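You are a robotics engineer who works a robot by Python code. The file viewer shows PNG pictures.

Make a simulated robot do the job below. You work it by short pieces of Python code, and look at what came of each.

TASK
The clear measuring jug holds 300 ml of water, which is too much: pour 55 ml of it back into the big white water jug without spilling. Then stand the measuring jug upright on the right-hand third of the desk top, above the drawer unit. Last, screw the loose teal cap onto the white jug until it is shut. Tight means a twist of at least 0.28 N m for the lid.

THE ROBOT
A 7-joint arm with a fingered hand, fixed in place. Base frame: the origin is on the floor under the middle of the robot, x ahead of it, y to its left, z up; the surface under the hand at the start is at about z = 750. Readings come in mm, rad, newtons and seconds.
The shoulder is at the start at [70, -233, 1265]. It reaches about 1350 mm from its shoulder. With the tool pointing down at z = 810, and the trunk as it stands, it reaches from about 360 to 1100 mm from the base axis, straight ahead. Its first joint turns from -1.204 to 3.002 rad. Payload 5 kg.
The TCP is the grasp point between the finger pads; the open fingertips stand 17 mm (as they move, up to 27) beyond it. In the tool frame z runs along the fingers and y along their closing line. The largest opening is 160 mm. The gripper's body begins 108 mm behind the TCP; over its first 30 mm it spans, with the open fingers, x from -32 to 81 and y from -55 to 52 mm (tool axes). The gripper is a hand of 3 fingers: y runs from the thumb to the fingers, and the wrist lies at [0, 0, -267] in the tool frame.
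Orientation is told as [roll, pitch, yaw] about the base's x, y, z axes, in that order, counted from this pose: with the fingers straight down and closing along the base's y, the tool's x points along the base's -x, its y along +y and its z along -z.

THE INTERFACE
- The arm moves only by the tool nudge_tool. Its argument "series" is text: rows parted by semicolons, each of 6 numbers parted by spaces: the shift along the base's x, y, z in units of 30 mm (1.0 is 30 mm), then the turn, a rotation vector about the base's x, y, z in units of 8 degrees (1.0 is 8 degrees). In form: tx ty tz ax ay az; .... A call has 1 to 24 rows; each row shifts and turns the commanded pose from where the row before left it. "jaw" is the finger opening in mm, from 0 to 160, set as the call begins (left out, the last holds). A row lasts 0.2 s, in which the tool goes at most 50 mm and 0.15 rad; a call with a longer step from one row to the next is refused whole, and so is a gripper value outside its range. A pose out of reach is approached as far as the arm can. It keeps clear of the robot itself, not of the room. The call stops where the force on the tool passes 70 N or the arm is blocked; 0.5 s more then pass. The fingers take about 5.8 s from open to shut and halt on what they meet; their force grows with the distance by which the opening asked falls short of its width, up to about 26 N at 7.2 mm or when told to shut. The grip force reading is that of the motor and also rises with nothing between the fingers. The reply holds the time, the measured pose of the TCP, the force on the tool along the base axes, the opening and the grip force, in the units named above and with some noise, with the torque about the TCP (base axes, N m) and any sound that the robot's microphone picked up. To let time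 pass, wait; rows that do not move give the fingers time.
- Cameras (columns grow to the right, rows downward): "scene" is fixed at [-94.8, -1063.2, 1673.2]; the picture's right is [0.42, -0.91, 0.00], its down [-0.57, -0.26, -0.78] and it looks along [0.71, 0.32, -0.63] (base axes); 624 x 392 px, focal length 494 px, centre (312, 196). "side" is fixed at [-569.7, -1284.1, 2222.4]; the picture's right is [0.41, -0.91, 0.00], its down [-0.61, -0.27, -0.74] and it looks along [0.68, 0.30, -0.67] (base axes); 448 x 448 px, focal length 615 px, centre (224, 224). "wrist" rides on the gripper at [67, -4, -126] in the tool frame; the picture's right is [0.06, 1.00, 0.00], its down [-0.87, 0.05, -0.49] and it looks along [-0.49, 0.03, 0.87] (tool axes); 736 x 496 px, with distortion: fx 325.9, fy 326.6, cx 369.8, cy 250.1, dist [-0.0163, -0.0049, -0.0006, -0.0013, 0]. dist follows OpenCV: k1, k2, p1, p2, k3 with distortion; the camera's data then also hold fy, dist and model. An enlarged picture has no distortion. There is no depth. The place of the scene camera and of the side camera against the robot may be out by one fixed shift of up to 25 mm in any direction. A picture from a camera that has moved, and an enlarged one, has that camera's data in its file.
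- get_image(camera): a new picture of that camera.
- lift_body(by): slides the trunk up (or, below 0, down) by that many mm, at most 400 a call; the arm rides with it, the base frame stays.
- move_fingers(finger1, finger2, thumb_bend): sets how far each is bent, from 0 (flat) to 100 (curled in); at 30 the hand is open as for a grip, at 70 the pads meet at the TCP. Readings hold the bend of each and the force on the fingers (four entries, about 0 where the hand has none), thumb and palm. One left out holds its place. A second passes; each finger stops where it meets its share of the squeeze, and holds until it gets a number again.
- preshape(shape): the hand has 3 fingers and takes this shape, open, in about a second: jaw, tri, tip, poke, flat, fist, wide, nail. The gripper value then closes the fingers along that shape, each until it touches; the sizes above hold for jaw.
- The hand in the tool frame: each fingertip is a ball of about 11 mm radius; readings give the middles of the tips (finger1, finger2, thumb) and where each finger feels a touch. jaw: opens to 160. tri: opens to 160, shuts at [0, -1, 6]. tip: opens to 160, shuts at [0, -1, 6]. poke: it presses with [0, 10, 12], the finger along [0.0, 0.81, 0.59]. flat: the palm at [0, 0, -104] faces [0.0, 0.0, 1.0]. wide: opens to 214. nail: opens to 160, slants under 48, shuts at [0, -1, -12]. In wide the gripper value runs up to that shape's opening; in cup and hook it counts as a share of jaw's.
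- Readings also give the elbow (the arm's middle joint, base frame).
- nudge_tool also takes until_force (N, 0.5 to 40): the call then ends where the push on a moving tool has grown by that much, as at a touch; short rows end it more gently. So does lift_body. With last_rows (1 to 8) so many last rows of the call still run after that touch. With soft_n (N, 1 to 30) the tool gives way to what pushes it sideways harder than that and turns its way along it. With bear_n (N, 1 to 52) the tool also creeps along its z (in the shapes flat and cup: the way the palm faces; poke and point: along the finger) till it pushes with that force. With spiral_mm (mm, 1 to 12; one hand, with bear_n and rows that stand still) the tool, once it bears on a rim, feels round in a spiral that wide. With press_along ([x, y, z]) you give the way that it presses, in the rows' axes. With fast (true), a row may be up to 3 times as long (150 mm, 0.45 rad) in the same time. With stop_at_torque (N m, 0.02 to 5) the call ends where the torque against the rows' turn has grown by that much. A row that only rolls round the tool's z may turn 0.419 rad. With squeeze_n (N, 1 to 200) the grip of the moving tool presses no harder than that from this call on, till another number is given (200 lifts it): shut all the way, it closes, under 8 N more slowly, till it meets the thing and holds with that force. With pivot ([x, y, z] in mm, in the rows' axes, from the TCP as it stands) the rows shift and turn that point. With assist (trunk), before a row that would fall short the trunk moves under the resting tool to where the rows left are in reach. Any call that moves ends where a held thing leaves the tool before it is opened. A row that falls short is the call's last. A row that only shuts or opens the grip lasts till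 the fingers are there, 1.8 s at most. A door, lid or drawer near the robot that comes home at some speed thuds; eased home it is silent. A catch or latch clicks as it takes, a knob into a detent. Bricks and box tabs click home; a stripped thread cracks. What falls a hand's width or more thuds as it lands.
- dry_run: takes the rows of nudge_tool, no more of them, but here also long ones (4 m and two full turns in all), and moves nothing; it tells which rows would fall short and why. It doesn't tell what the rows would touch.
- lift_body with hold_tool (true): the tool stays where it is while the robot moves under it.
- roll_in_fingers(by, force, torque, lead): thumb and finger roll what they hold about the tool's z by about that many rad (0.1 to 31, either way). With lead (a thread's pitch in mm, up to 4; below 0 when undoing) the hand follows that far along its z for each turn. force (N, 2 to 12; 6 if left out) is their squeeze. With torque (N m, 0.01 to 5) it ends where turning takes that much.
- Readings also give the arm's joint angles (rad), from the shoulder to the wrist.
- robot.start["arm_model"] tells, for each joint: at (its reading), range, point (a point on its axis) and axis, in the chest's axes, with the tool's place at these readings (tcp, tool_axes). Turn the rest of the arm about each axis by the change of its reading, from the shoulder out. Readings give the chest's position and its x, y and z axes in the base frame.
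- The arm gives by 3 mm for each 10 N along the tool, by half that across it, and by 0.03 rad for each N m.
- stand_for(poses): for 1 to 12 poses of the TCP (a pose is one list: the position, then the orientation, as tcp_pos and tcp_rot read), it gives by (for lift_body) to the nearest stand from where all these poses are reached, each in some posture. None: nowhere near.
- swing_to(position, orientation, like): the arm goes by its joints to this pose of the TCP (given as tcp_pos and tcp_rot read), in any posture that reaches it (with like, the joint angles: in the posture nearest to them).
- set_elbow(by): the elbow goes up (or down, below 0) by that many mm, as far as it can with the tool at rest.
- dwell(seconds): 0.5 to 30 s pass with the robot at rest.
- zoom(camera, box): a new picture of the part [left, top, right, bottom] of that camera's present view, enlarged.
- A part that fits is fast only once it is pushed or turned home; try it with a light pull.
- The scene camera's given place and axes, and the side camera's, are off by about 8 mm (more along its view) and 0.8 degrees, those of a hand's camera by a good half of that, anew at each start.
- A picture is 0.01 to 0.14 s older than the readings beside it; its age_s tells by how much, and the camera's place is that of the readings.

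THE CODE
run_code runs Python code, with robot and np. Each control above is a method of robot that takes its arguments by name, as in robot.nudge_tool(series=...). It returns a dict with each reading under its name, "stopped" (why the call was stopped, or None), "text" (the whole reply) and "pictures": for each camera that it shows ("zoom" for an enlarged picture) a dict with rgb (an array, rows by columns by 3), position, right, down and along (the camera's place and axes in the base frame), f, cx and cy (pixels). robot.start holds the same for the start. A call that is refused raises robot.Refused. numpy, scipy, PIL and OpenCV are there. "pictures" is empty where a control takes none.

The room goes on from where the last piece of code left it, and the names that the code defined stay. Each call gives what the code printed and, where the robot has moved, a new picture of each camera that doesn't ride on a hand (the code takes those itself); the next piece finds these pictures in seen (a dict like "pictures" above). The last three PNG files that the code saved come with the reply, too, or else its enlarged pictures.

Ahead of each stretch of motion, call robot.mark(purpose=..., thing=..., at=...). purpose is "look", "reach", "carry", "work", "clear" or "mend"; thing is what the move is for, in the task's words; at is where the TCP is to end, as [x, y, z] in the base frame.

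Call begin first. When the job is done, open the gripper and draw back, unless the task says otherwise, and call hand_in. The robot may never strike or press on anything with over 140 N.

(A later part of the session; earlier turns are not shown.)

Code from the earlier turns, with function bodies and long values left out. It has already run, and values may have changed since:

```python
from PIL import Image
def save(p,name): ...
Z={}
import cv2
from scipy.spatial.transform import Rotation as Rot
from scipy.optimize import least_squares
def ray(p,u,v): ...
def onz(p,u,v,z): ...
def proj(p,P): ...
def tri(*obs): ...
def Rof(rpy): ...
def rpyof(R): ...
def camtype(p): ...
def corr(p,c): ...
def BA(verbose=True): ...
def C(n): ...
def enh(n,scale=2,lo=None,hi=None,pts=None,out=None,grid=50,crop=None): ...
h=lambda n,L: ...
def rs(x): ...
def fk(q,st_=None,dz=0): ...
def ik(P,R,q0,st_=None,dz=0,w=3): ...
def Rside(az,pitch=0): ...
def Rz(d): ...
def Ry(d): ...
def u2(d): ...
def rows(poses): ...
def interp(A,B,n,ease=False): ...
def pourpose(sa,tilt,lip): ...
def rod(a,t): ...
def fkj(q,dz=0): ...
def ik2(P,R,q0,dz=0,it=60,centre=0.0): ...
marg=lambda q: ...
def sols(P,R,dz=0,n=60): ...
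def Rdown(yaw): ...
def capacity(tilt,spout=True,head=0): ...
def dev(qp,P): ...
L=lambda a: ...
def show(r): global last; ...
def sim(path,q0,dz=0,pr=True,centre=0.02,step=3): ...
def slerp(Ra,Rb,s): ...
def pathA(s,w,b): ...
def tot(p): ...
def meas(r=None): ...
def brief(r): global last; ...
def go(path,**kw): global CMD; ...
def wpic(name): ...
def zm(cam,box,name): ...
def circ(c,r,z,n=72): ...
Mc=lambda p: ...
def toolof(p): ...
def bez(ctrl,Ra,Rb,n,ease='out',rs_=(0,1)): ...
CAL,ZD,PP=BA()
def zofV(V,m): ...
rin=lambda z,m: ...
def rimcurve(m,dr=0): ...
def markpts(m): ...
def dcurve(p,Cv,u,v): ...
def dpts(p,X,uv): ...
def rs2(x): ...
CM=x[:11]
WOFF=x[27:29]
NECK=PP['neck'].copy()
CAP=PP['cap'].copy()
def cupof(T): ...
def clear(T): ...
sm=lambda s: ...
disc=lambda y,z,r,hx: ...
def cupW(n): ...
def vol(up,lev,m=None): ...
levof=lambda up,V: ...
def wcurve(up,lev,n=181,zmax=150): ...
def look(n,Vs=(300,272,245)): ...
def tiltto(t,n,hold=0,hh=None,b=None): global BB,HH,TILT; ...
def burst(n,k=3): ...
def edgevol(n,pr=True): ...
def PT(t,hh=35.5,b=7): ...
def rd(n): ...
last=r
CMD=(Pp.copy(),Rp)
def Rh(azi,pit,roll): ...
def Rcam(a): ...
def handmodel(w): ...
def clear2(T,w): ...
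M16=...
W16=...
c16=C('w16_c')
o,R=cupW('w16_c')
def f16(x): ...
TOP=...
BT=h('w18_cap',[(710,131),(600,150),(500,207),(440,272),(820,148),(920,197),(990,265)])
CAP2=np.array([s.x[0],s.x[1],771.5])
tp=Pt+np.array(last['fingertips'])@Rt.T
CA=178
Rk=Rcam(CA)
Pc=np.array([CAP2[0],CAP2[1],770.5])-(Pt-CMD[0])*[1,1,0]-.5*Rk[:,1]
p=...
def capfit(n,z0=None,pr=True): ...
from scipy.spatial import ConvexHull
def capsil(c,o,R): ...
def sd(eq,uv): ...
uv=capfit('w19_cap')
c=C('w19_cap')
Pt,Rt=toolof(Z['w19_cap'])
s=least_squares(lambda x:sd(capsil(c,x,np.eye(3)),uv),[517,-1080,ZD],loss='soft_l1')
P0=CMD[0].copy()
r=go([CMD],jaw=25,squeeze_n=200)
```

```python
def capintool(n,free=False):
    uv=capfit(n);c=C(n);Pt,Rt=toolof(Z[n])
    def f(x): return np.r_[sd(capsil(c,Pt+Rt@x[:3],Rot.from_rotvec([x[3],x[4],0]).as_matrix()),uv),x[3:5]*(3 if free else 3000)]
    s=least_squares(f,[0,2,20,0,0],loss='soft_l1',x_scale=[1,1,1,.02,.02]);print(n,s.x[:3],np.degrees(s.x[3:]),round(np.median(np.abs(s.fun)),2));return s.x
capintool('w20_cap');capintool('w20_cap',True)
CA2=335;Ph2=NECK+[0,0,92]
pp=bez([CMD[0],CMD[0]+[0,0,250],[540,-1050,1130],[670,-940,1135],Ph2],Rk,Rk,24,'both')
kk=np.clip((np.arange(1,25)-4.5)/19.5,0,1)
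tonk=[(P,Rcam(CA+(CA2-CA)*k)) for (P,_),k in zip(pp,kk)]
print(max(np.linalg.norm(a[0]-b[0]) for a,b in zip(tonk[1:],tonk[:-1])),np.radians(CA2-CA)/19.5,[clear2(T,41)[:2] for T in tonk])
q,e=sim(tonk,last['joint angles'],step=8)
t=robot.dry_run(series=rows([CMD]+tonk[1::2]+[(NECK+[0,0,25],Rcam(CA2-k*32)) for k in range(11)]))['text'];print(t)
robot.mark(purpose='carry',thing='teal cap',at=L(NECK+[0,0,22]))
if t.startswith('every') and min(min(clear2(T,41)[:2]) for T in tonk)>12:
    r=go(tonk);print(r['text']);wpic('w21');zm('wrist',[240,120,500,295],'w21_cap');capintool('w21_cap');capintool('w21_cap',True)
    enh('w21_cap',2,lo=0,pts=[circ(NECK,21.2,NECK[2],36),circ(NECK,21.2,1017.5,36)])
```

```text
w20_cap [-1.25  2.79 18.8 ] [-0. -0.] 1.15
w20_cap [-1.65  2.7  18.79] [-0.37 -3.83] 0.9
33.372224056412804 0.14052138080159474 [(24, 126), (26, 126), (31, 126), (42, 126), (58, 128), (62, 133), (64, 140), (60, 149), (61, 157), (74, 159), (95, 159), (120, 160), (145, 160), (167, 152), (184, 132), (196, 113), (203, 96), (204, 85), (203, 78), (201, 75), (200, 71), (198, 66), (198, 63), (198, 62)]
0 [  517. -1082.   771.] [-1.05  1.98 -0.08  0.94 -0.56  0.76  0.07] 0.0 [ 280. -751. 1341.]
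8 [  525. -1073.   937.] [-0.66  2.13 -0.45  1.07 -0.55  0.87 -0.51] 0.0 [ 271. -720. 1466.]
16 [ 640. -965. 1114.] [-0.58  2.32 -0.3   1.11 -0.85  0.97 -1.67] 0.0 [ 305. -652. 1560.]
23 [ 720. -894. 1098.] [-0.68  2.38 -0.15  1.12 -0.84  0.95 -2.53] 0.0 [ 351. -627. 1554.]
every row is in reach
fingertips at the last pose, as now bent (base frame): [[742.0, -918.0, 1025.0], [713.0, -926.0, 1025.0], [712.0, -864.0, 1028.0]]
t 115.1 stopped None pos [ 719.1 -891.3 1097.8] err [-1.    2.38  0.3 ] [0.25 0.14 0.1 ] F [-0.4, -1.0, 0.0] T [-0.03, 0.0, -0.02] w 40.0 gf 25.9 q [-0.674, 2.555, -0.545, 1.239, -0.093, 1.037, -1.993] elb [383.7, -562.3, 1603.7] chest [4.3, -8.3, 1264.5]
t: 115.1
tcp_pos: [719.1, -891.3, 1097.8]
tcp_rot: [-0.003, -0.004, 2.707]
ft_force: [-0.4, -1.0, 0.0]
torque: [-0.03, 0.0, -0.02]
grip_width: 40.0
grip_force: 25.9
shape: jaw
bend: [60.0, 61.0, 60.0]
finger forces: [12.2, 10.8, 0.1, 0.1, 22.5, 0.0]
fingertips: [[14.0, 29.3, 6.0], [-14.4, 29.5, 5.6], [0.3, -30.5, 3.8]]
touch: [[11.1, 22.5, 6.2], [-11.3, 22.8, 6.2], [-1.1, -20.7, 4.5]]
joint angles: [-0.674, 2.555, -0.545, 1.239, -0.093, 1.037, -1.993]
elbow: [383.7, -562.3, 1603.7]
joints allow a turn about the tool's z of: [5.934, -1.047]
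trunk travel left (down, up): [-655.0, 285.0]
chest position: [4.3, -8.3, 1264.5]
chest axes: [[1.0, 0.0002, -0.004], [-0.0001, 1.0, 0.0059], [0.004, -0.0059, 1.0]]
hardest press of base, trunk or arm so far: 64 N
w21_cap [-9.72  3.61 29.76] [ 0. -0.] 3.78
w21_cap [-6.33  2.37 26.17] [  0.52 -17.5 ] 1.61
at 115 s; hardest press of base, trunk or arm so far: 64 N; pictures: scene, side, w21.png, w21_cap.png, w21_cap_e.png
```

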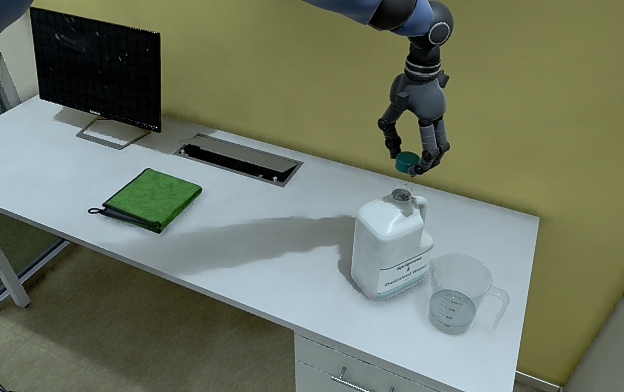

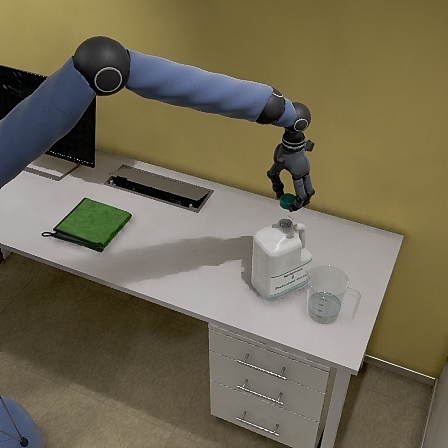

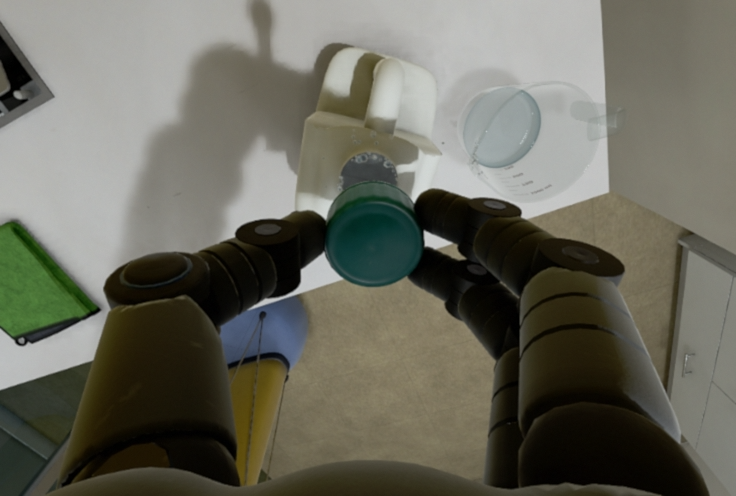

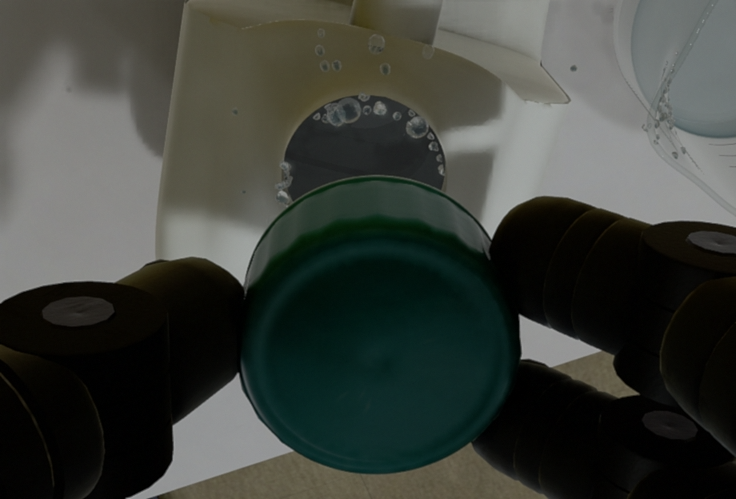

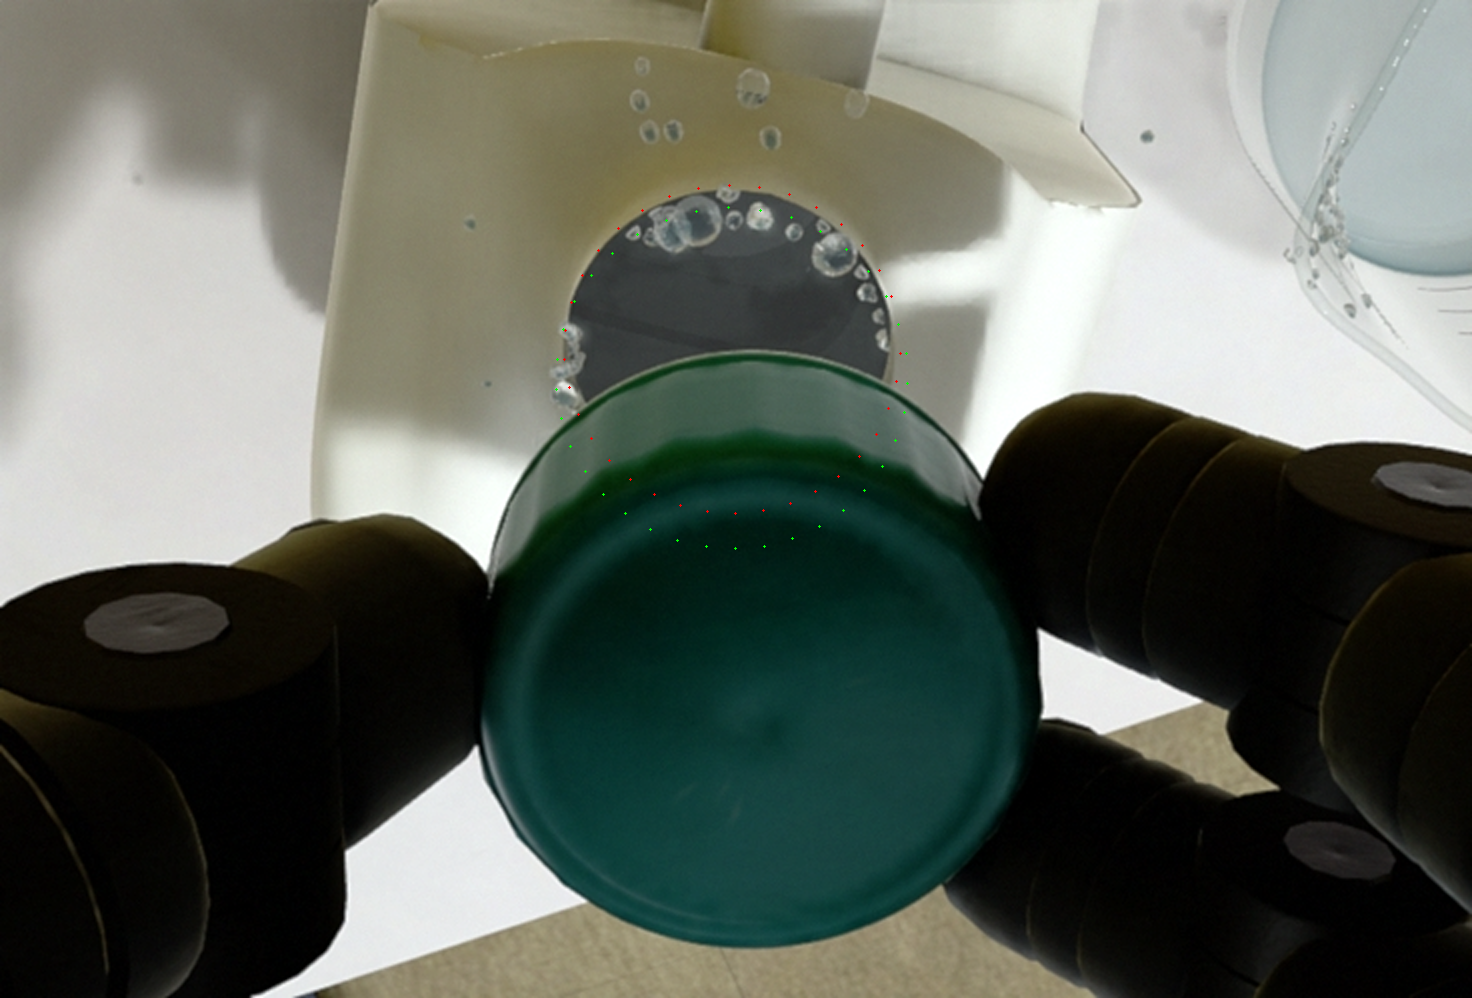

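```python
zm('scene',[352,142,456,208],'s21');zm('side',[262,186,312,236],'d21');zm('wrist',[320,140,420,208],'w21_n')
Pt,Rt=toolof(Z['w21_cap']);CT=np.array([-1.0,2.6,19.2]);oc=Pt+Rt@CT;print(Pt,CMD[0],oc-NECK,np.degrees(Rot.from_matrix(Rt@CMD[1].T).as_rotvec()))
pts=[circ(NECK,21.2,NECK[2],24),np.vstack([circ(oc,23.7,oc[2]+.5,24),circ(oc,23.4,oc[2]+19.9,24)])]
enh('s21',2,lo=0,pts=pts);enh('d21',2,lo=0,pts=pts);enh('w21_n',1,lo=0,pts=pts[:1])
```

```text
[ 721.03 -893.82 1098.94] [ 720.1  -893.68 1097.5 ] [-1.12 -2.01 74.24] [ 0.18  0.14 -0.1 ]
at 115 s; hardest press of base, trunk or arm so far: 64 N; pictures: s21_e.png, d21_e.png, w21_n_e.png
```

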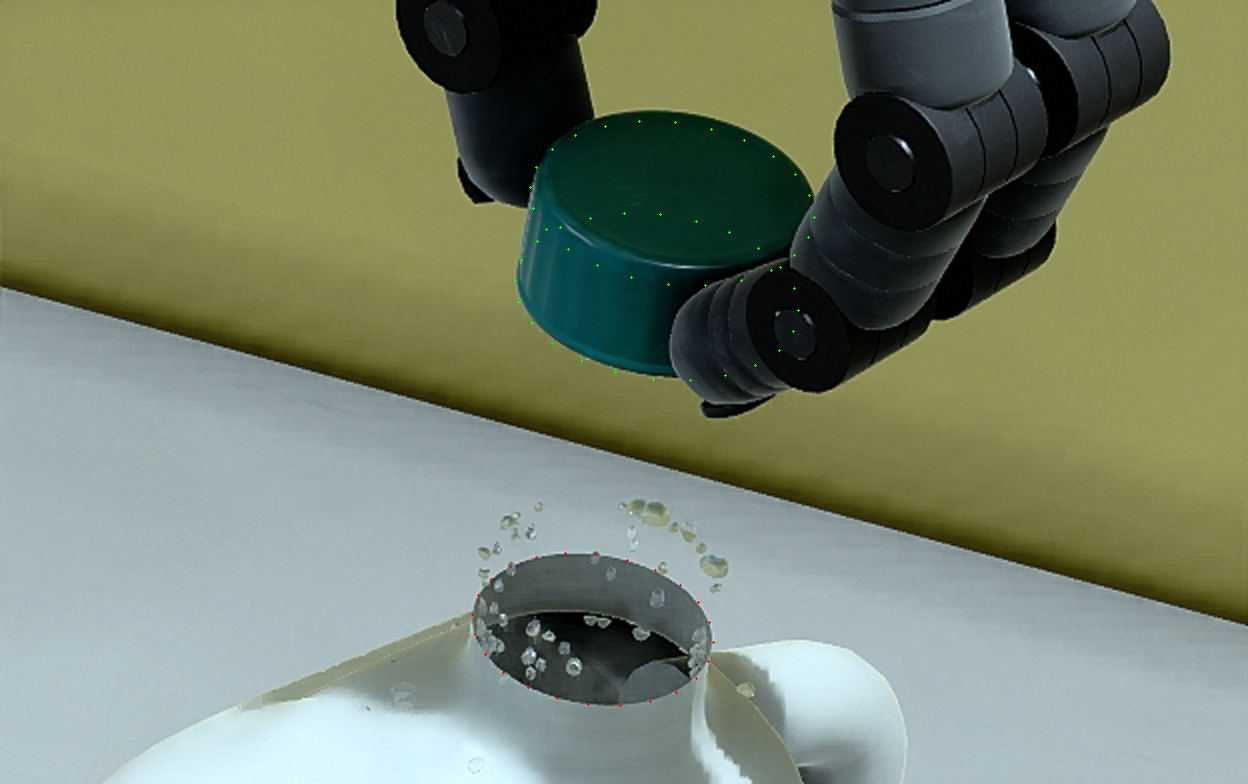

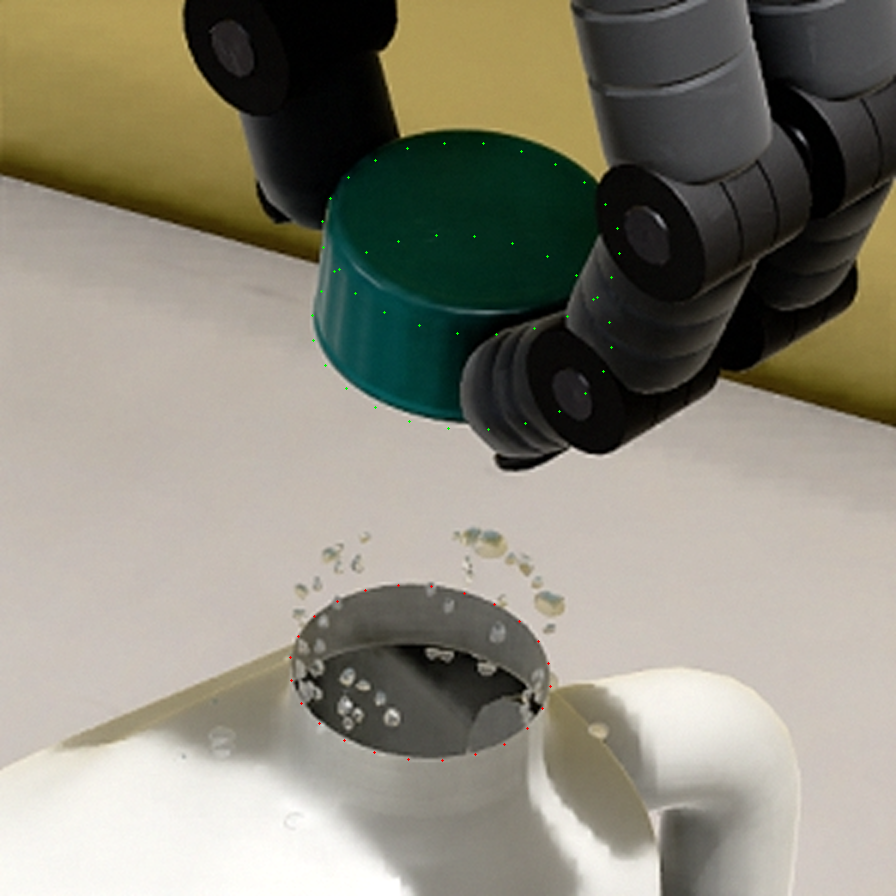

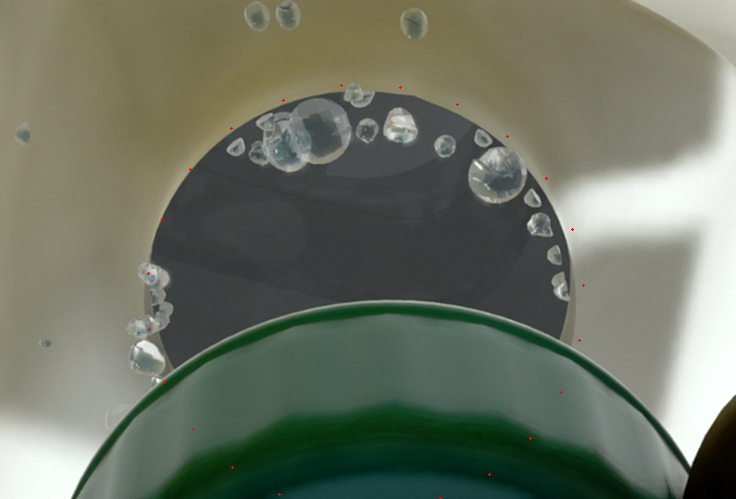

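```python
CT=np.array([-.4,2.6,0]);AX=NECK[:2]+[-.85,.4]
def capT(a,z):
    R=Rcam(a);return np.r_[AX,z]-R@CT,R
Tq=capT(CA2,1044)
r=go([(CMD[0]+(Tq[0]-CMD[0])*[min(1,s*1.5),min(1,s*1.5),s],Tq[1]) for s in(.15,.42,.68,.88,1)])
zm('scene',[370,165,434,205],'s22a');print(toolof(robot.get_image(camera='wrist')['pictures']['wrist'])[0]-CMD[0])
r=go([capT(CA2,z) for z in np.arange(1042,1007,-2.)],until_force=4);print(r['text'])
zm('scene',[370,172,434,212],'s22');zm('wrist',[240,120,500,295],'w22_cap');zm('side',[265,200,305,240],'d22')
Image.fromarray(np.hstack([Z['s22a']['rgb'],Z['s22']['rgb']])).save('s22.png');print(toolof(Z['w22_cap'])[0])
```

```text
t 116.6 stopped None pos [ 719.6 -890.4 1044.3] err [-1.11  0.7   0.3 ] [ 0.2   0.03 -0.02] F [0.6, -0.3, -0.3] T [0.0, 0.01, 0.03] w 40.0 gf 26.1 q [-0.723, 2.531, -0.518, 1.26, -0.08, 0.969, -1.977] elb [391.0, -569.1, 1582.3] chest [4.4, -8.5, 1264.5]
[ 1.06 -0.66  1.24]
t 120.0 stopped stopped in row 15: the force on the tool changed by as much as was asked; the commanded pose now lies on the row's line, as far along as the tool got pos [ 720.8 -890.2 1020.1] err [ 0.09  0.9  12.1 ] [ 0.1   0.08 -0.01] F [2.0, -1.3, 0.8] T [-0.08, 0.05, 0.0] w 40.3 gf 25.9 q [-0.749, 2.519, -0.506, 1.264, -0.073, 0.939, -1.974] elb [397.2, -576.2, 1566.3] chest [4.5, -8.4, 1264.5]
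t: 120.0
tcp_pos: [720.8, -890.2, 1020.1]
tcp_rot: [-0.001, -0.002, 2.705]
ft_force: [2.0, -1.3, 0.8]
torque: [-0.08, 0.05, 0.0]
grip_width: 40.3
grip_force: 25.9
shape: jaw
bend: [61.0, 61.0, 60.0]
finger forces: [13.5, 10.5, 0.0, 0.1, 23.4, 0.0]
fingertips: [[14.0, 29.3, 6.0], [-14.4, 29.5, 5.6], [0.3, -30.5, 3.8]]
touch: [[12.6, 23.3, 6.3], [-11.7, 23.8, 6.2], [-1.2, -20.2, 3.6]]
joint angles: [-0.749, 2.519, -0.506, 1.264, -0.073, 0.939, -1.974]
elbow: [397.2, -576.2, 1566.3]
joints allow a turn about the tool's z of: [5.76, -1.222]
trunk travel left (down, up): [-655.0, 285.0]
chest position: [4.5, -8.4, 1264.5]
chest axes: [[1.0, 0.0001, -0.0041], [-0.0001, 1.0, 0.006], [0.0041, -0.006, 1.0]]
hardest press of base, trunk or arm so far: 64 N
stopped in row 15: the force on the tool changed by as much as was asked; the commanded pose now lies on the row's line, as far along as the tool got
t: 120.0
tcp_pos: [720.8, -890.2, 1020.1]
tcp_rot: [-0.001, -0.002, 2.705]
ft_force: [2.0, -1.3, 0.8]
torque: [-0.08, 0.05, 0.0]
grip_width: 40.3
grip_force: 25.9
shape: jaw
bend: [61.0, 61.0, 60.0]
finger forces: [13.5, 10.5, 0.0, 0.1, 23.4, 0.0]
fingertips: [[14.0, 29.3, 6.0], [-14.4, 29.5, 5.6], [0.3, -30.5, 3.8]]
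touch: [[12.6, 23.3, 6.3], [-11.7, 23.8, 6.2], [-1.2, -20.2, 3.6]]
joint angles: [-0.749, 2.519, -0.506, 1.264, -0.073, 0.939, -1.974]
elbow: [397.2, -576.2, 1566.3]
joints allow a turn about the tool's z of: [5.76, -1.222]
trunk travel left (down, up): [-655.0, 285.0]
chest position: [4.5, -8.4, 1264.5]
chest axes: [[1.0, 0.0001, -0.0041], [-0.0001, 1.0, 0.006], [0.0041, -0.006, 1.0]]
hardest press of base, trunk or arm so far: 64 N
stopped in row 15: the force on the tool changed by as much as was asked; the commanded pose now lies on the row's line, as far along as the tool got
[ 720.76 -891.66 1020.84]
at 120 s; hardest press of base, trunk or arm so far: 64 N; pictures: scene, side, w22_cap.png, d22.png, s22.png
```

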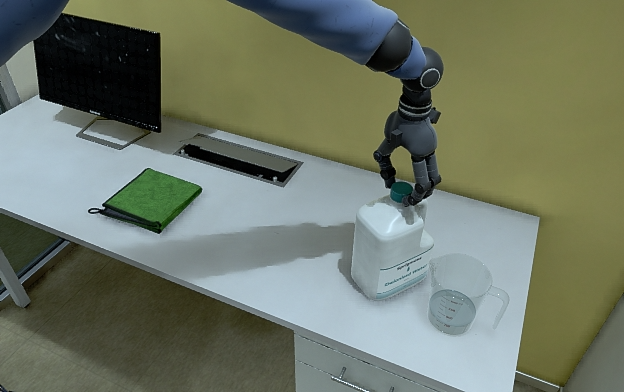

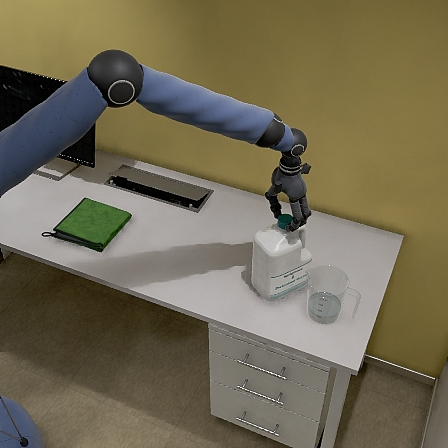

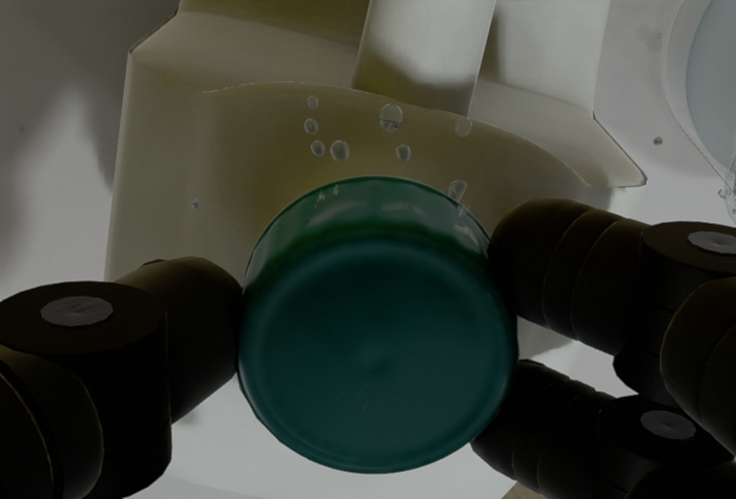

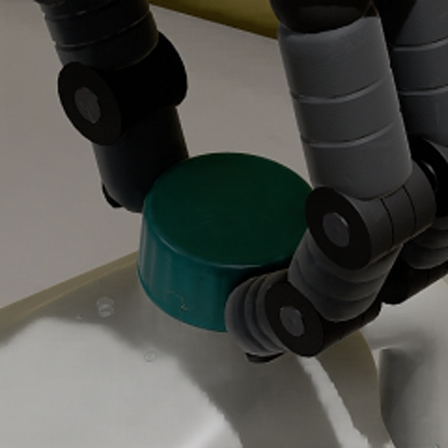

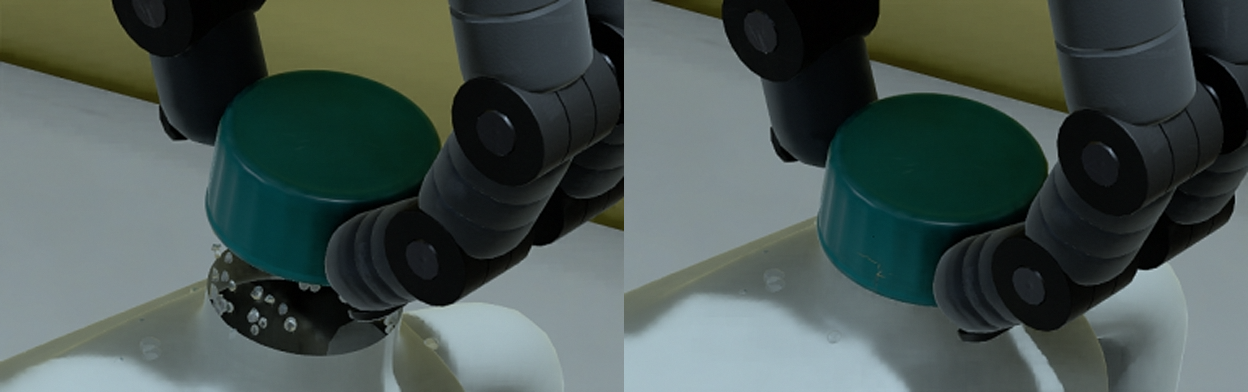

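```python
zm('scene',[330,175,450,310],'jug_ref')
robot.mark(purpose='work',thing='teal cap',at=L(np.r_[AX,1016]))
CT=np.array([-.3,2.3,0]);ANG=CA2
def turn(deg,n,shift=(0,0,0),**kw):
    global ANG,last
    ps=[(lambda T:(T[0]+np.array(shift)*min(1,i/3),T[1]))(capT(ANG-deg*i/n,0)) for i in range(n+1)]
    y0=last['tcp_rot'][2];r=robot.nudge_tool(series=rows(ps),**kw);last=r
    d=np.degrees((y0-r['tcp_rot'][2]+.3)%(2*np.pi)-.3);ANG-=d;P,R=meas(r)
    print('turned',round(d,1),'total',round(CA2-ANG,1),'axis',P+R@CT);print(r['text']);return r
def jugshift():
    a=cv2.cvtColor(Z['jug_ref']['rgb'],cv2.COLOR_RGB2GRAY);Z['jug_now']=robot.zoom(camera='scene',box=[330,175,450,310])['pictures']['zoom'];b=cv2.cvtColor(Z['jug_now']['rgb'],cv2.COLOR_RGB2GRAY)
    for u,v in((290,278),(305,318),(410,266)):
        t=a[v-12:v+12,u-14:u+14];m=cv2.matchTemplate(b[v-42:v+42,u-44:u+44],t,cv2.TM_CCOEFF_NORMED);_,mx,_,l=cv2.minMaxLoc(m);print((l[0]-30,l[1]-30),round(mx,2),end=' ')
    print();save(Z['jug_now'],'jug_now.png')
r=turn(196,24,shift=(.4,-.2,0),bear_n=9,stop_at_torque=0.2);jugshift();zm('wrist',[240,120,500,295],'w23_cap');zm('scene',[370,172,434,212],'s23')
```

```text
turned 195.8 total 195.8 axis [ 720.43 -892.36 1017.6 ]
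t: 125.2
tcp_pos: [718.7, -893.9, 1017.6]
tcp_rot: [-0.001, -0.005, -0.713]
ft_force: [-1.6, -1.2, 10.3]
torque: [0.01, -0.03, 0.02]
grip_width: 40.5
grip_force: 26.5
shape: jaw
bend: [61.0, 61.0, 60.0]
finger forces: [13.2, 11.9, 0.1, 0.0, 26.4, 0.0]
fingertips: [[14.7, 30.4, 4.7], [-14.9, 29.1, 5.8], [0.3, -30.5, 3.8]]
touch: [[11.9, 23.1, 5.6], [-11.2, 23.1, 6.0], [-1.9, -21.5, 4.1]]
joint angles: [-0.766, 2.185, 0.202, 1.112, -1.143, 0.66, 0.712]
elbow: [328.1, -690.5, 1476.0]
joints allow a turn about the tool's z of: [2.443, -4.538]
trunk travel left (down, up): [-655.0, 285.0]
chest position: [3.3, -7.8, 1265.2]
chest axes: [[1.0, -0.0001, -0.0028], [0.0001, 1.0, 0.0058], [0.0028, -0.0058, 1.0]]
hardest press of base, trunk or arm so far: 64 N
(0, 0) 1.0 (0, 0) 1.0 (0, 0) 1.0
at 125 s; hardest press of base, trunk or arm so far: 64 N; pictures: scene, side, jug_now.png, w23_cap.png, s23.png
```

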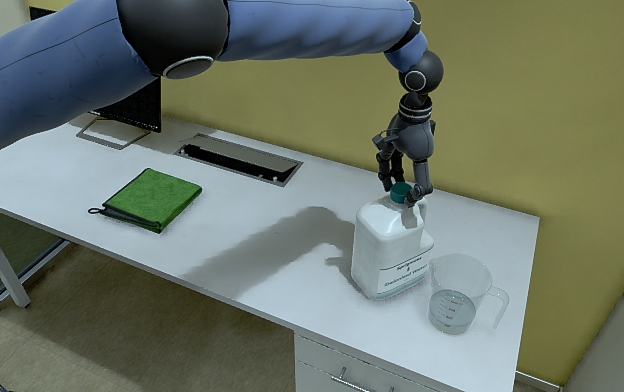

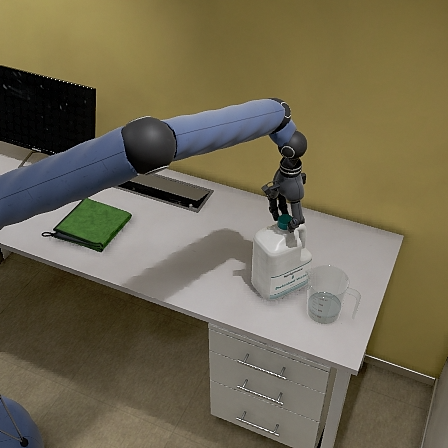

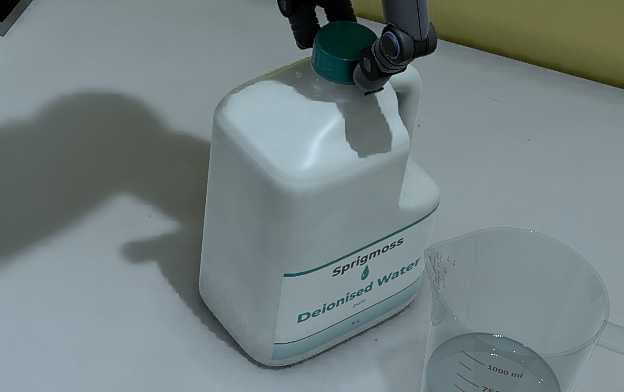

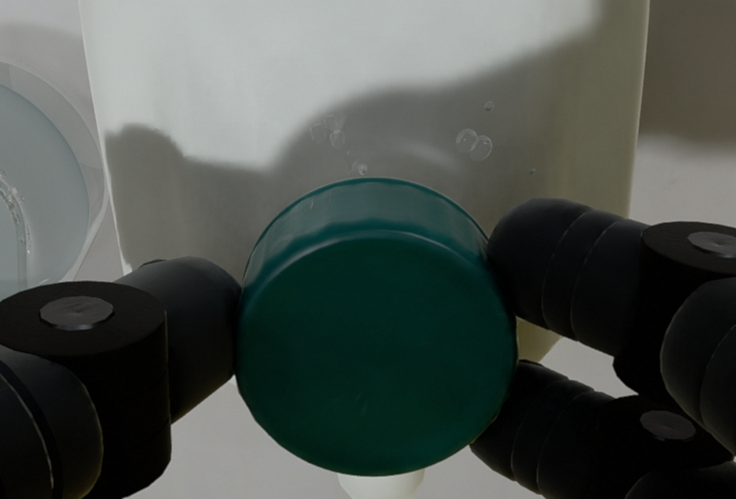

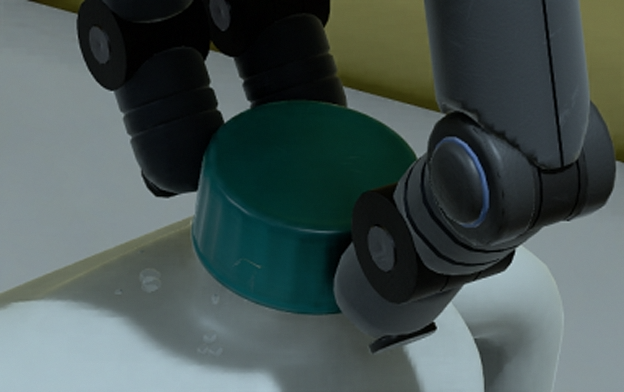

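```python
r=turn(115,24,shift=(-.3,-.2,0),bear_n=14,stop_at_torque=0.34);jugshift();zm('wrist',[240,120,500,295],'w24_cap');zm('scene',[370,172,434,212],'s24')
```

```text
turned 66.9 total 262.8 axis [ 720.6  -891.29 1016.8 ]
t: 128.9
tcp_pos: [718.5, -890.3, 1016.8]
tcp_rot: [0.001, -0.001, -1.881]
ft_force: [1.3, -2.0, 4.2]
torque: [0.0, -0.04, 0.11]
grip_width: 40.5
grip_force: 26.0
shape: jaw
bend: [61.0, 61.0, 60.0]
finger forces: [13.8, 12.2, 0.0, 0.0, 23.2, 0.0]
fingertips: [[14.2, 29.0, 5.2], [-15.3, 29.3, 4.9], [0.3, -30.5, 3.8]]
touch: [[12.0, 23.0, 7.5], [-11.2, 22.8, 5.3], [-1.0, -21.4, 4.2]]
joint angles: [-0.831, 2.114, 0.424, 1.066, -1.316, 0.536, 1.778]
elbow: [314.2, -705.7, 1444.4]
joints allow a turn about the tool's z of: [1.222, -5.76]
trunk travel left (down, up): [-655.0, 285.0]
chest position: [4.4, -7.8, 1264.6]
chest axes: [[1.0, 0.0002, -0.0037], [-0.0002, 1.0, 0.0064], [0.0037, -0.0064, 1.0]]
hardest press of base, trunk or arm so far: 64 N
stopped in row 15: the torque grew by the amount asked; the commanded pose is now the measured one
(0, 0) 1.0 (0, 0) 1.0 (0, 0) 1.0
at 129 s; hardest press of base, trunk or arm so far: 64 N; pictures: scene, side, jug_now.png, w24_cap.png, s24.png
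```

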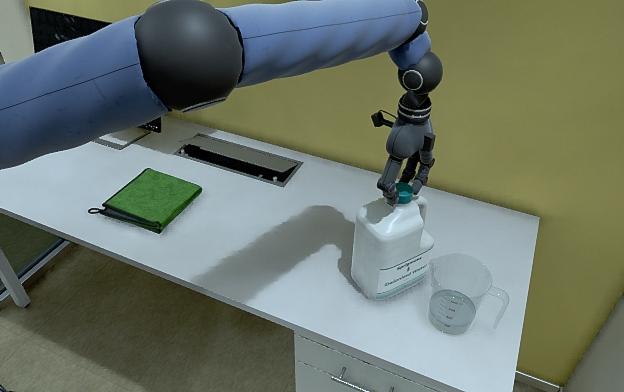

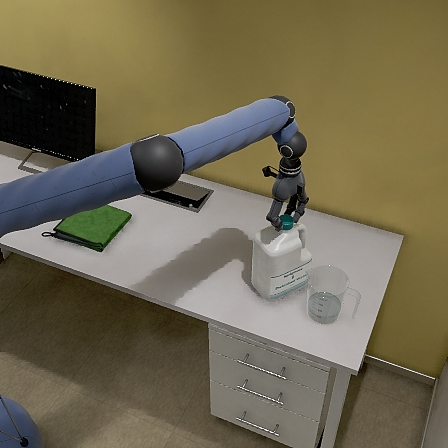

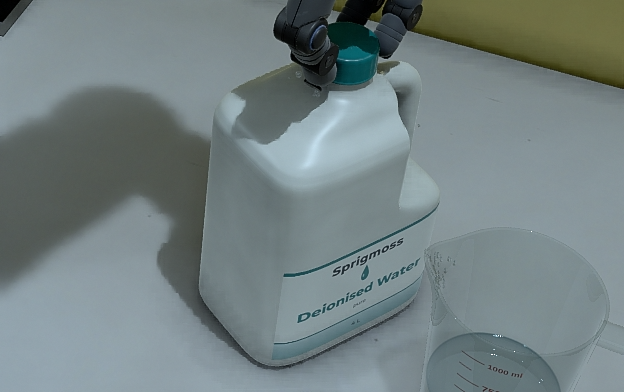

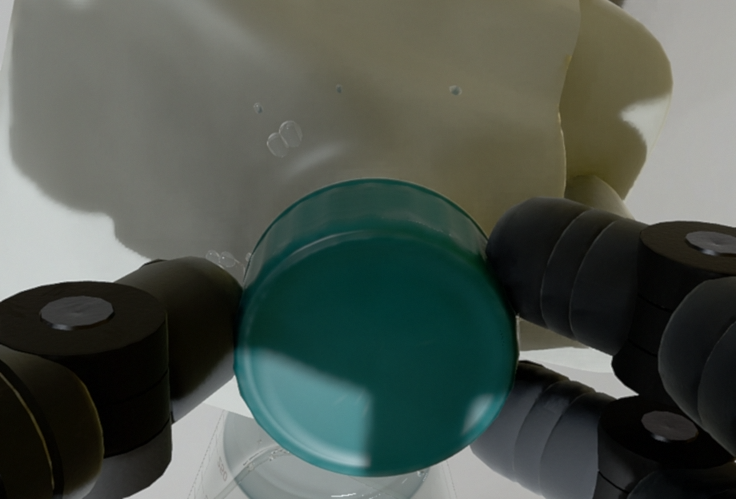

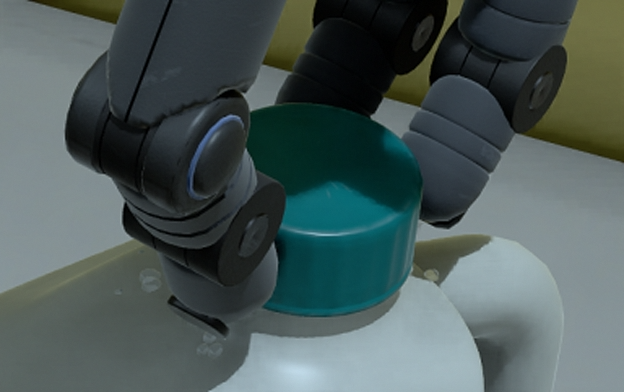

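```python
r=turn(3.5,5,bear_n=14,stop_at_torque=0.33);jugshift();zm('wrist',[240,120,500,295],'w25_cap')
```

```text
turned 1.9 total 264.6 axis [ 720.76 -891.16 1016.6 ]
t: 130.9
tcp_pos: [718.7, -890.1, 1016.6]
tcp_rot: [-0.002, -0.001, -1.914]
ft_force: [0.4, -0.7, 3.3]
torque: [0.0, -0.07, 0.31]
grip_width: 40.5
grip_force: 25.7
shape: jaw
bend: [61.0, 61.0, 60.0]
finger forces: [14.4, 11.1, 0.0, 0.1, 23.1, 0.0]
fingertips: [[14.8, 28.9, 4.0], [-15.3, 29.3, 4.9], [0.3, -30.5, 3.8]]
touch: [[12.9, 21.9, 5.8], [-10.5, 22.6, 4.9], [-0.6, -20.6, 4.3]]
joint angles: [-0.834, 2.114, 0.429, 1.065, -1.318, 0.534, 1.812]
elbow: [319.1, -705.8, 1442.1]
joints allow a turn about the tool's z of: [1.222, -5.76]
trunk travel left (down, up): [-655.0, 285.0]
chest position: [4.2, -7.9, 1264.6]
chest axes: [[1.0, 0.0002, -0.0035], [-0.0001, 1.0, 0.0065], [0.0035, -0.0065, 1.0]]
hardest press of base, trunk or arm so far: 64 N
stopped in row 5: the torque grew by the amount asked; the commanded pose is now the measured one
(0, 0) 1.0 (0, 0) 1.0 (0, 0) 1.0
at 131 s; hardest press of base, trunk or arm so far: 64 N; pictures: scene, side, jug_now.png, w25_cap.png
```

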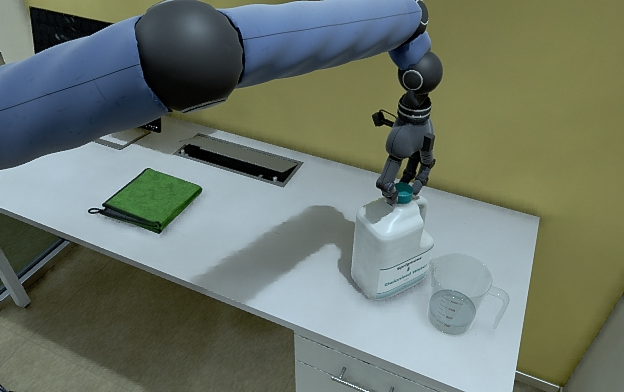

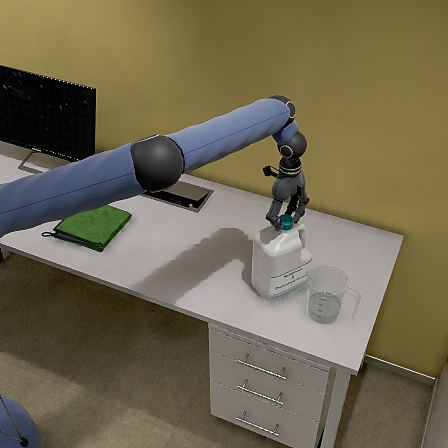

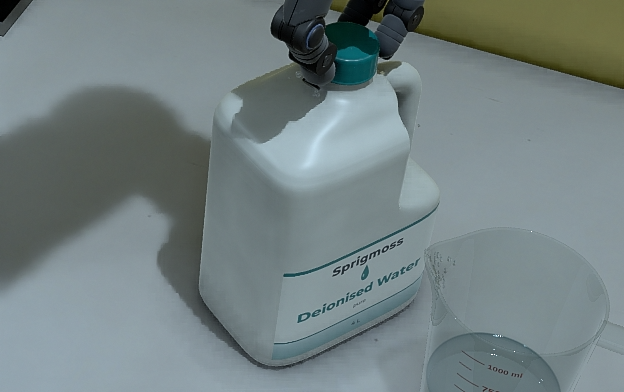

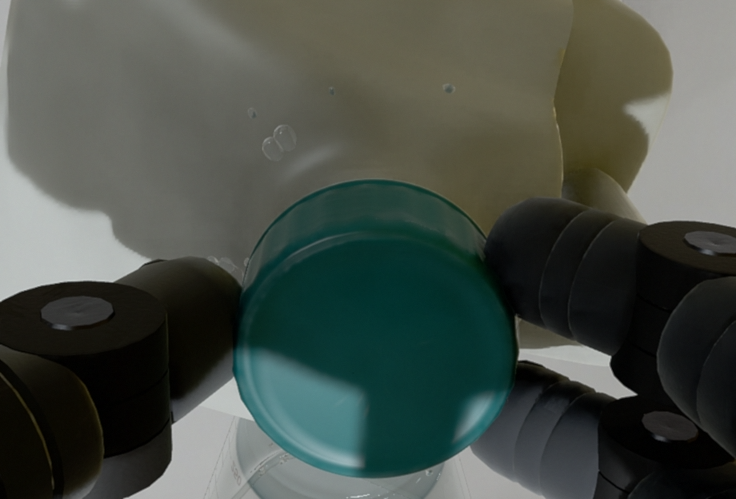

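```python
r=robot.nudge_tool(series='0 0 0.027 0 0 0; 0 0 0.027 0 0 0; 0 0 0.027 0 0 0; 0 0 0 0 0 0; 0 0 0 0 0 0; 0 0 0 0 0 0',until_force=9);last=r
print(r['stopped'],r['tcp_pos'],r['ft_force'],r.get('mean force'),r['torque'])
fz=(r.get('mean force') or r['ft_force'])[2]
if fz<-1.5:
    CMD=meas(r);Pe=CMD[0]+[-50,45,150]
    robot.mark(purpose='clear',thing='teal cap',at=L(Pe))
    r=go([CMD],jaw=80)
    if r['grip_width']>70: r=go(bez([CMD[0],CMD[0]+[0,0,90],Pe],CMD[1],CMD[1],9,'both'),jaw=120)
jugshift();zm('scene',[335,170,545,345],'fin_s');zm('side',[225,200,375,350],'fin_d');wpic('fin_w')
```

```text
None [718.7, -890.1, 1017.1] [0.4, -1.3, -2.1] [0.4, -1.24, -2.24] [-0.01, -0.06, 0.3]
t 133.7 stopped None pos [ 717.5 -890.9 1016.9] err [-1.2 -0.8 -0.2] [-0.07 -0.03 -0.63] F [-0.6, 1.0, -0.2] T [0.03, 0.0, 0.01] w 78.9 gf 0.1 q [-0.806, 2.138, 0.351, 1.082, -1.267, 0.578, 1.854] elb [317.3, -699.0, 1455.7] chest [3.9, -8.0, 1264.7]
t 136.5 stopped None pos [ 667.2 -846.7 1168.2] err [-1.5 -1.6  1.1] [-0.07 -0.03 -0.63] F [-0.6, -0.6, -0.4] T [-0.03, 0.01, 0.01] w 116.7 gf 0.0 q [-0.433, 2.288, 0.002, 1.29, -1.237, 0.754, 1.944] elb [259.6, -658.9, 1586.4] chest [3.5, -7.1, 1265.0]
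(0, 0) 0.99 (0, 0) 1.0 (0, 0) 1.0
at 137 s; hardest press of base, trunk or arm so far: 64 N; pictures: scene, side, fin_s.png, fin_d.png, fin_w.png
```

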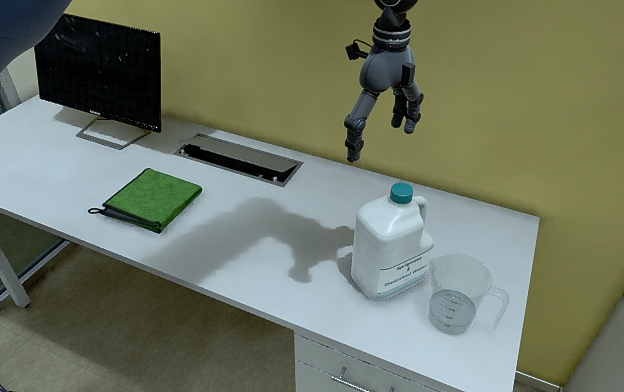

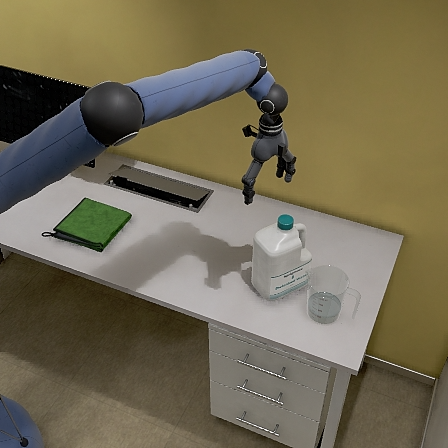

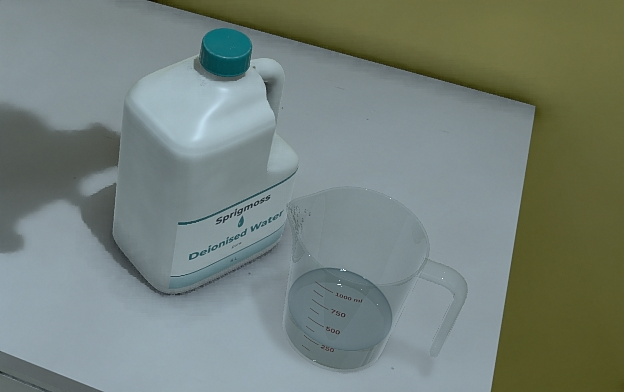

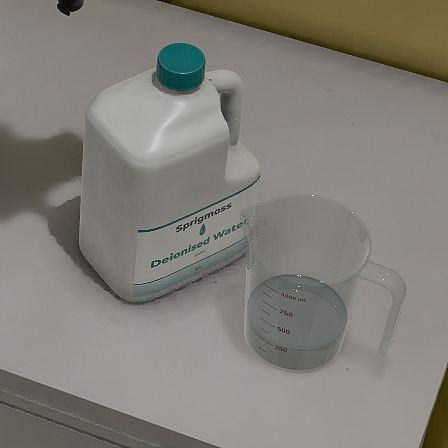

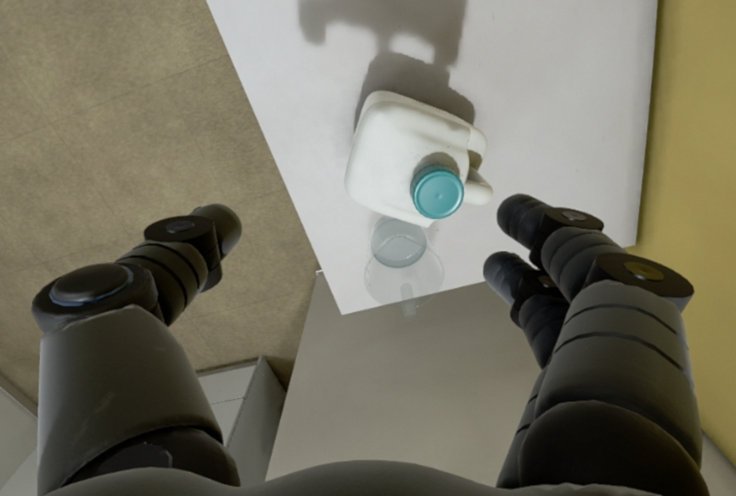

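Request:
hand_in()

```text
Handed in.
```

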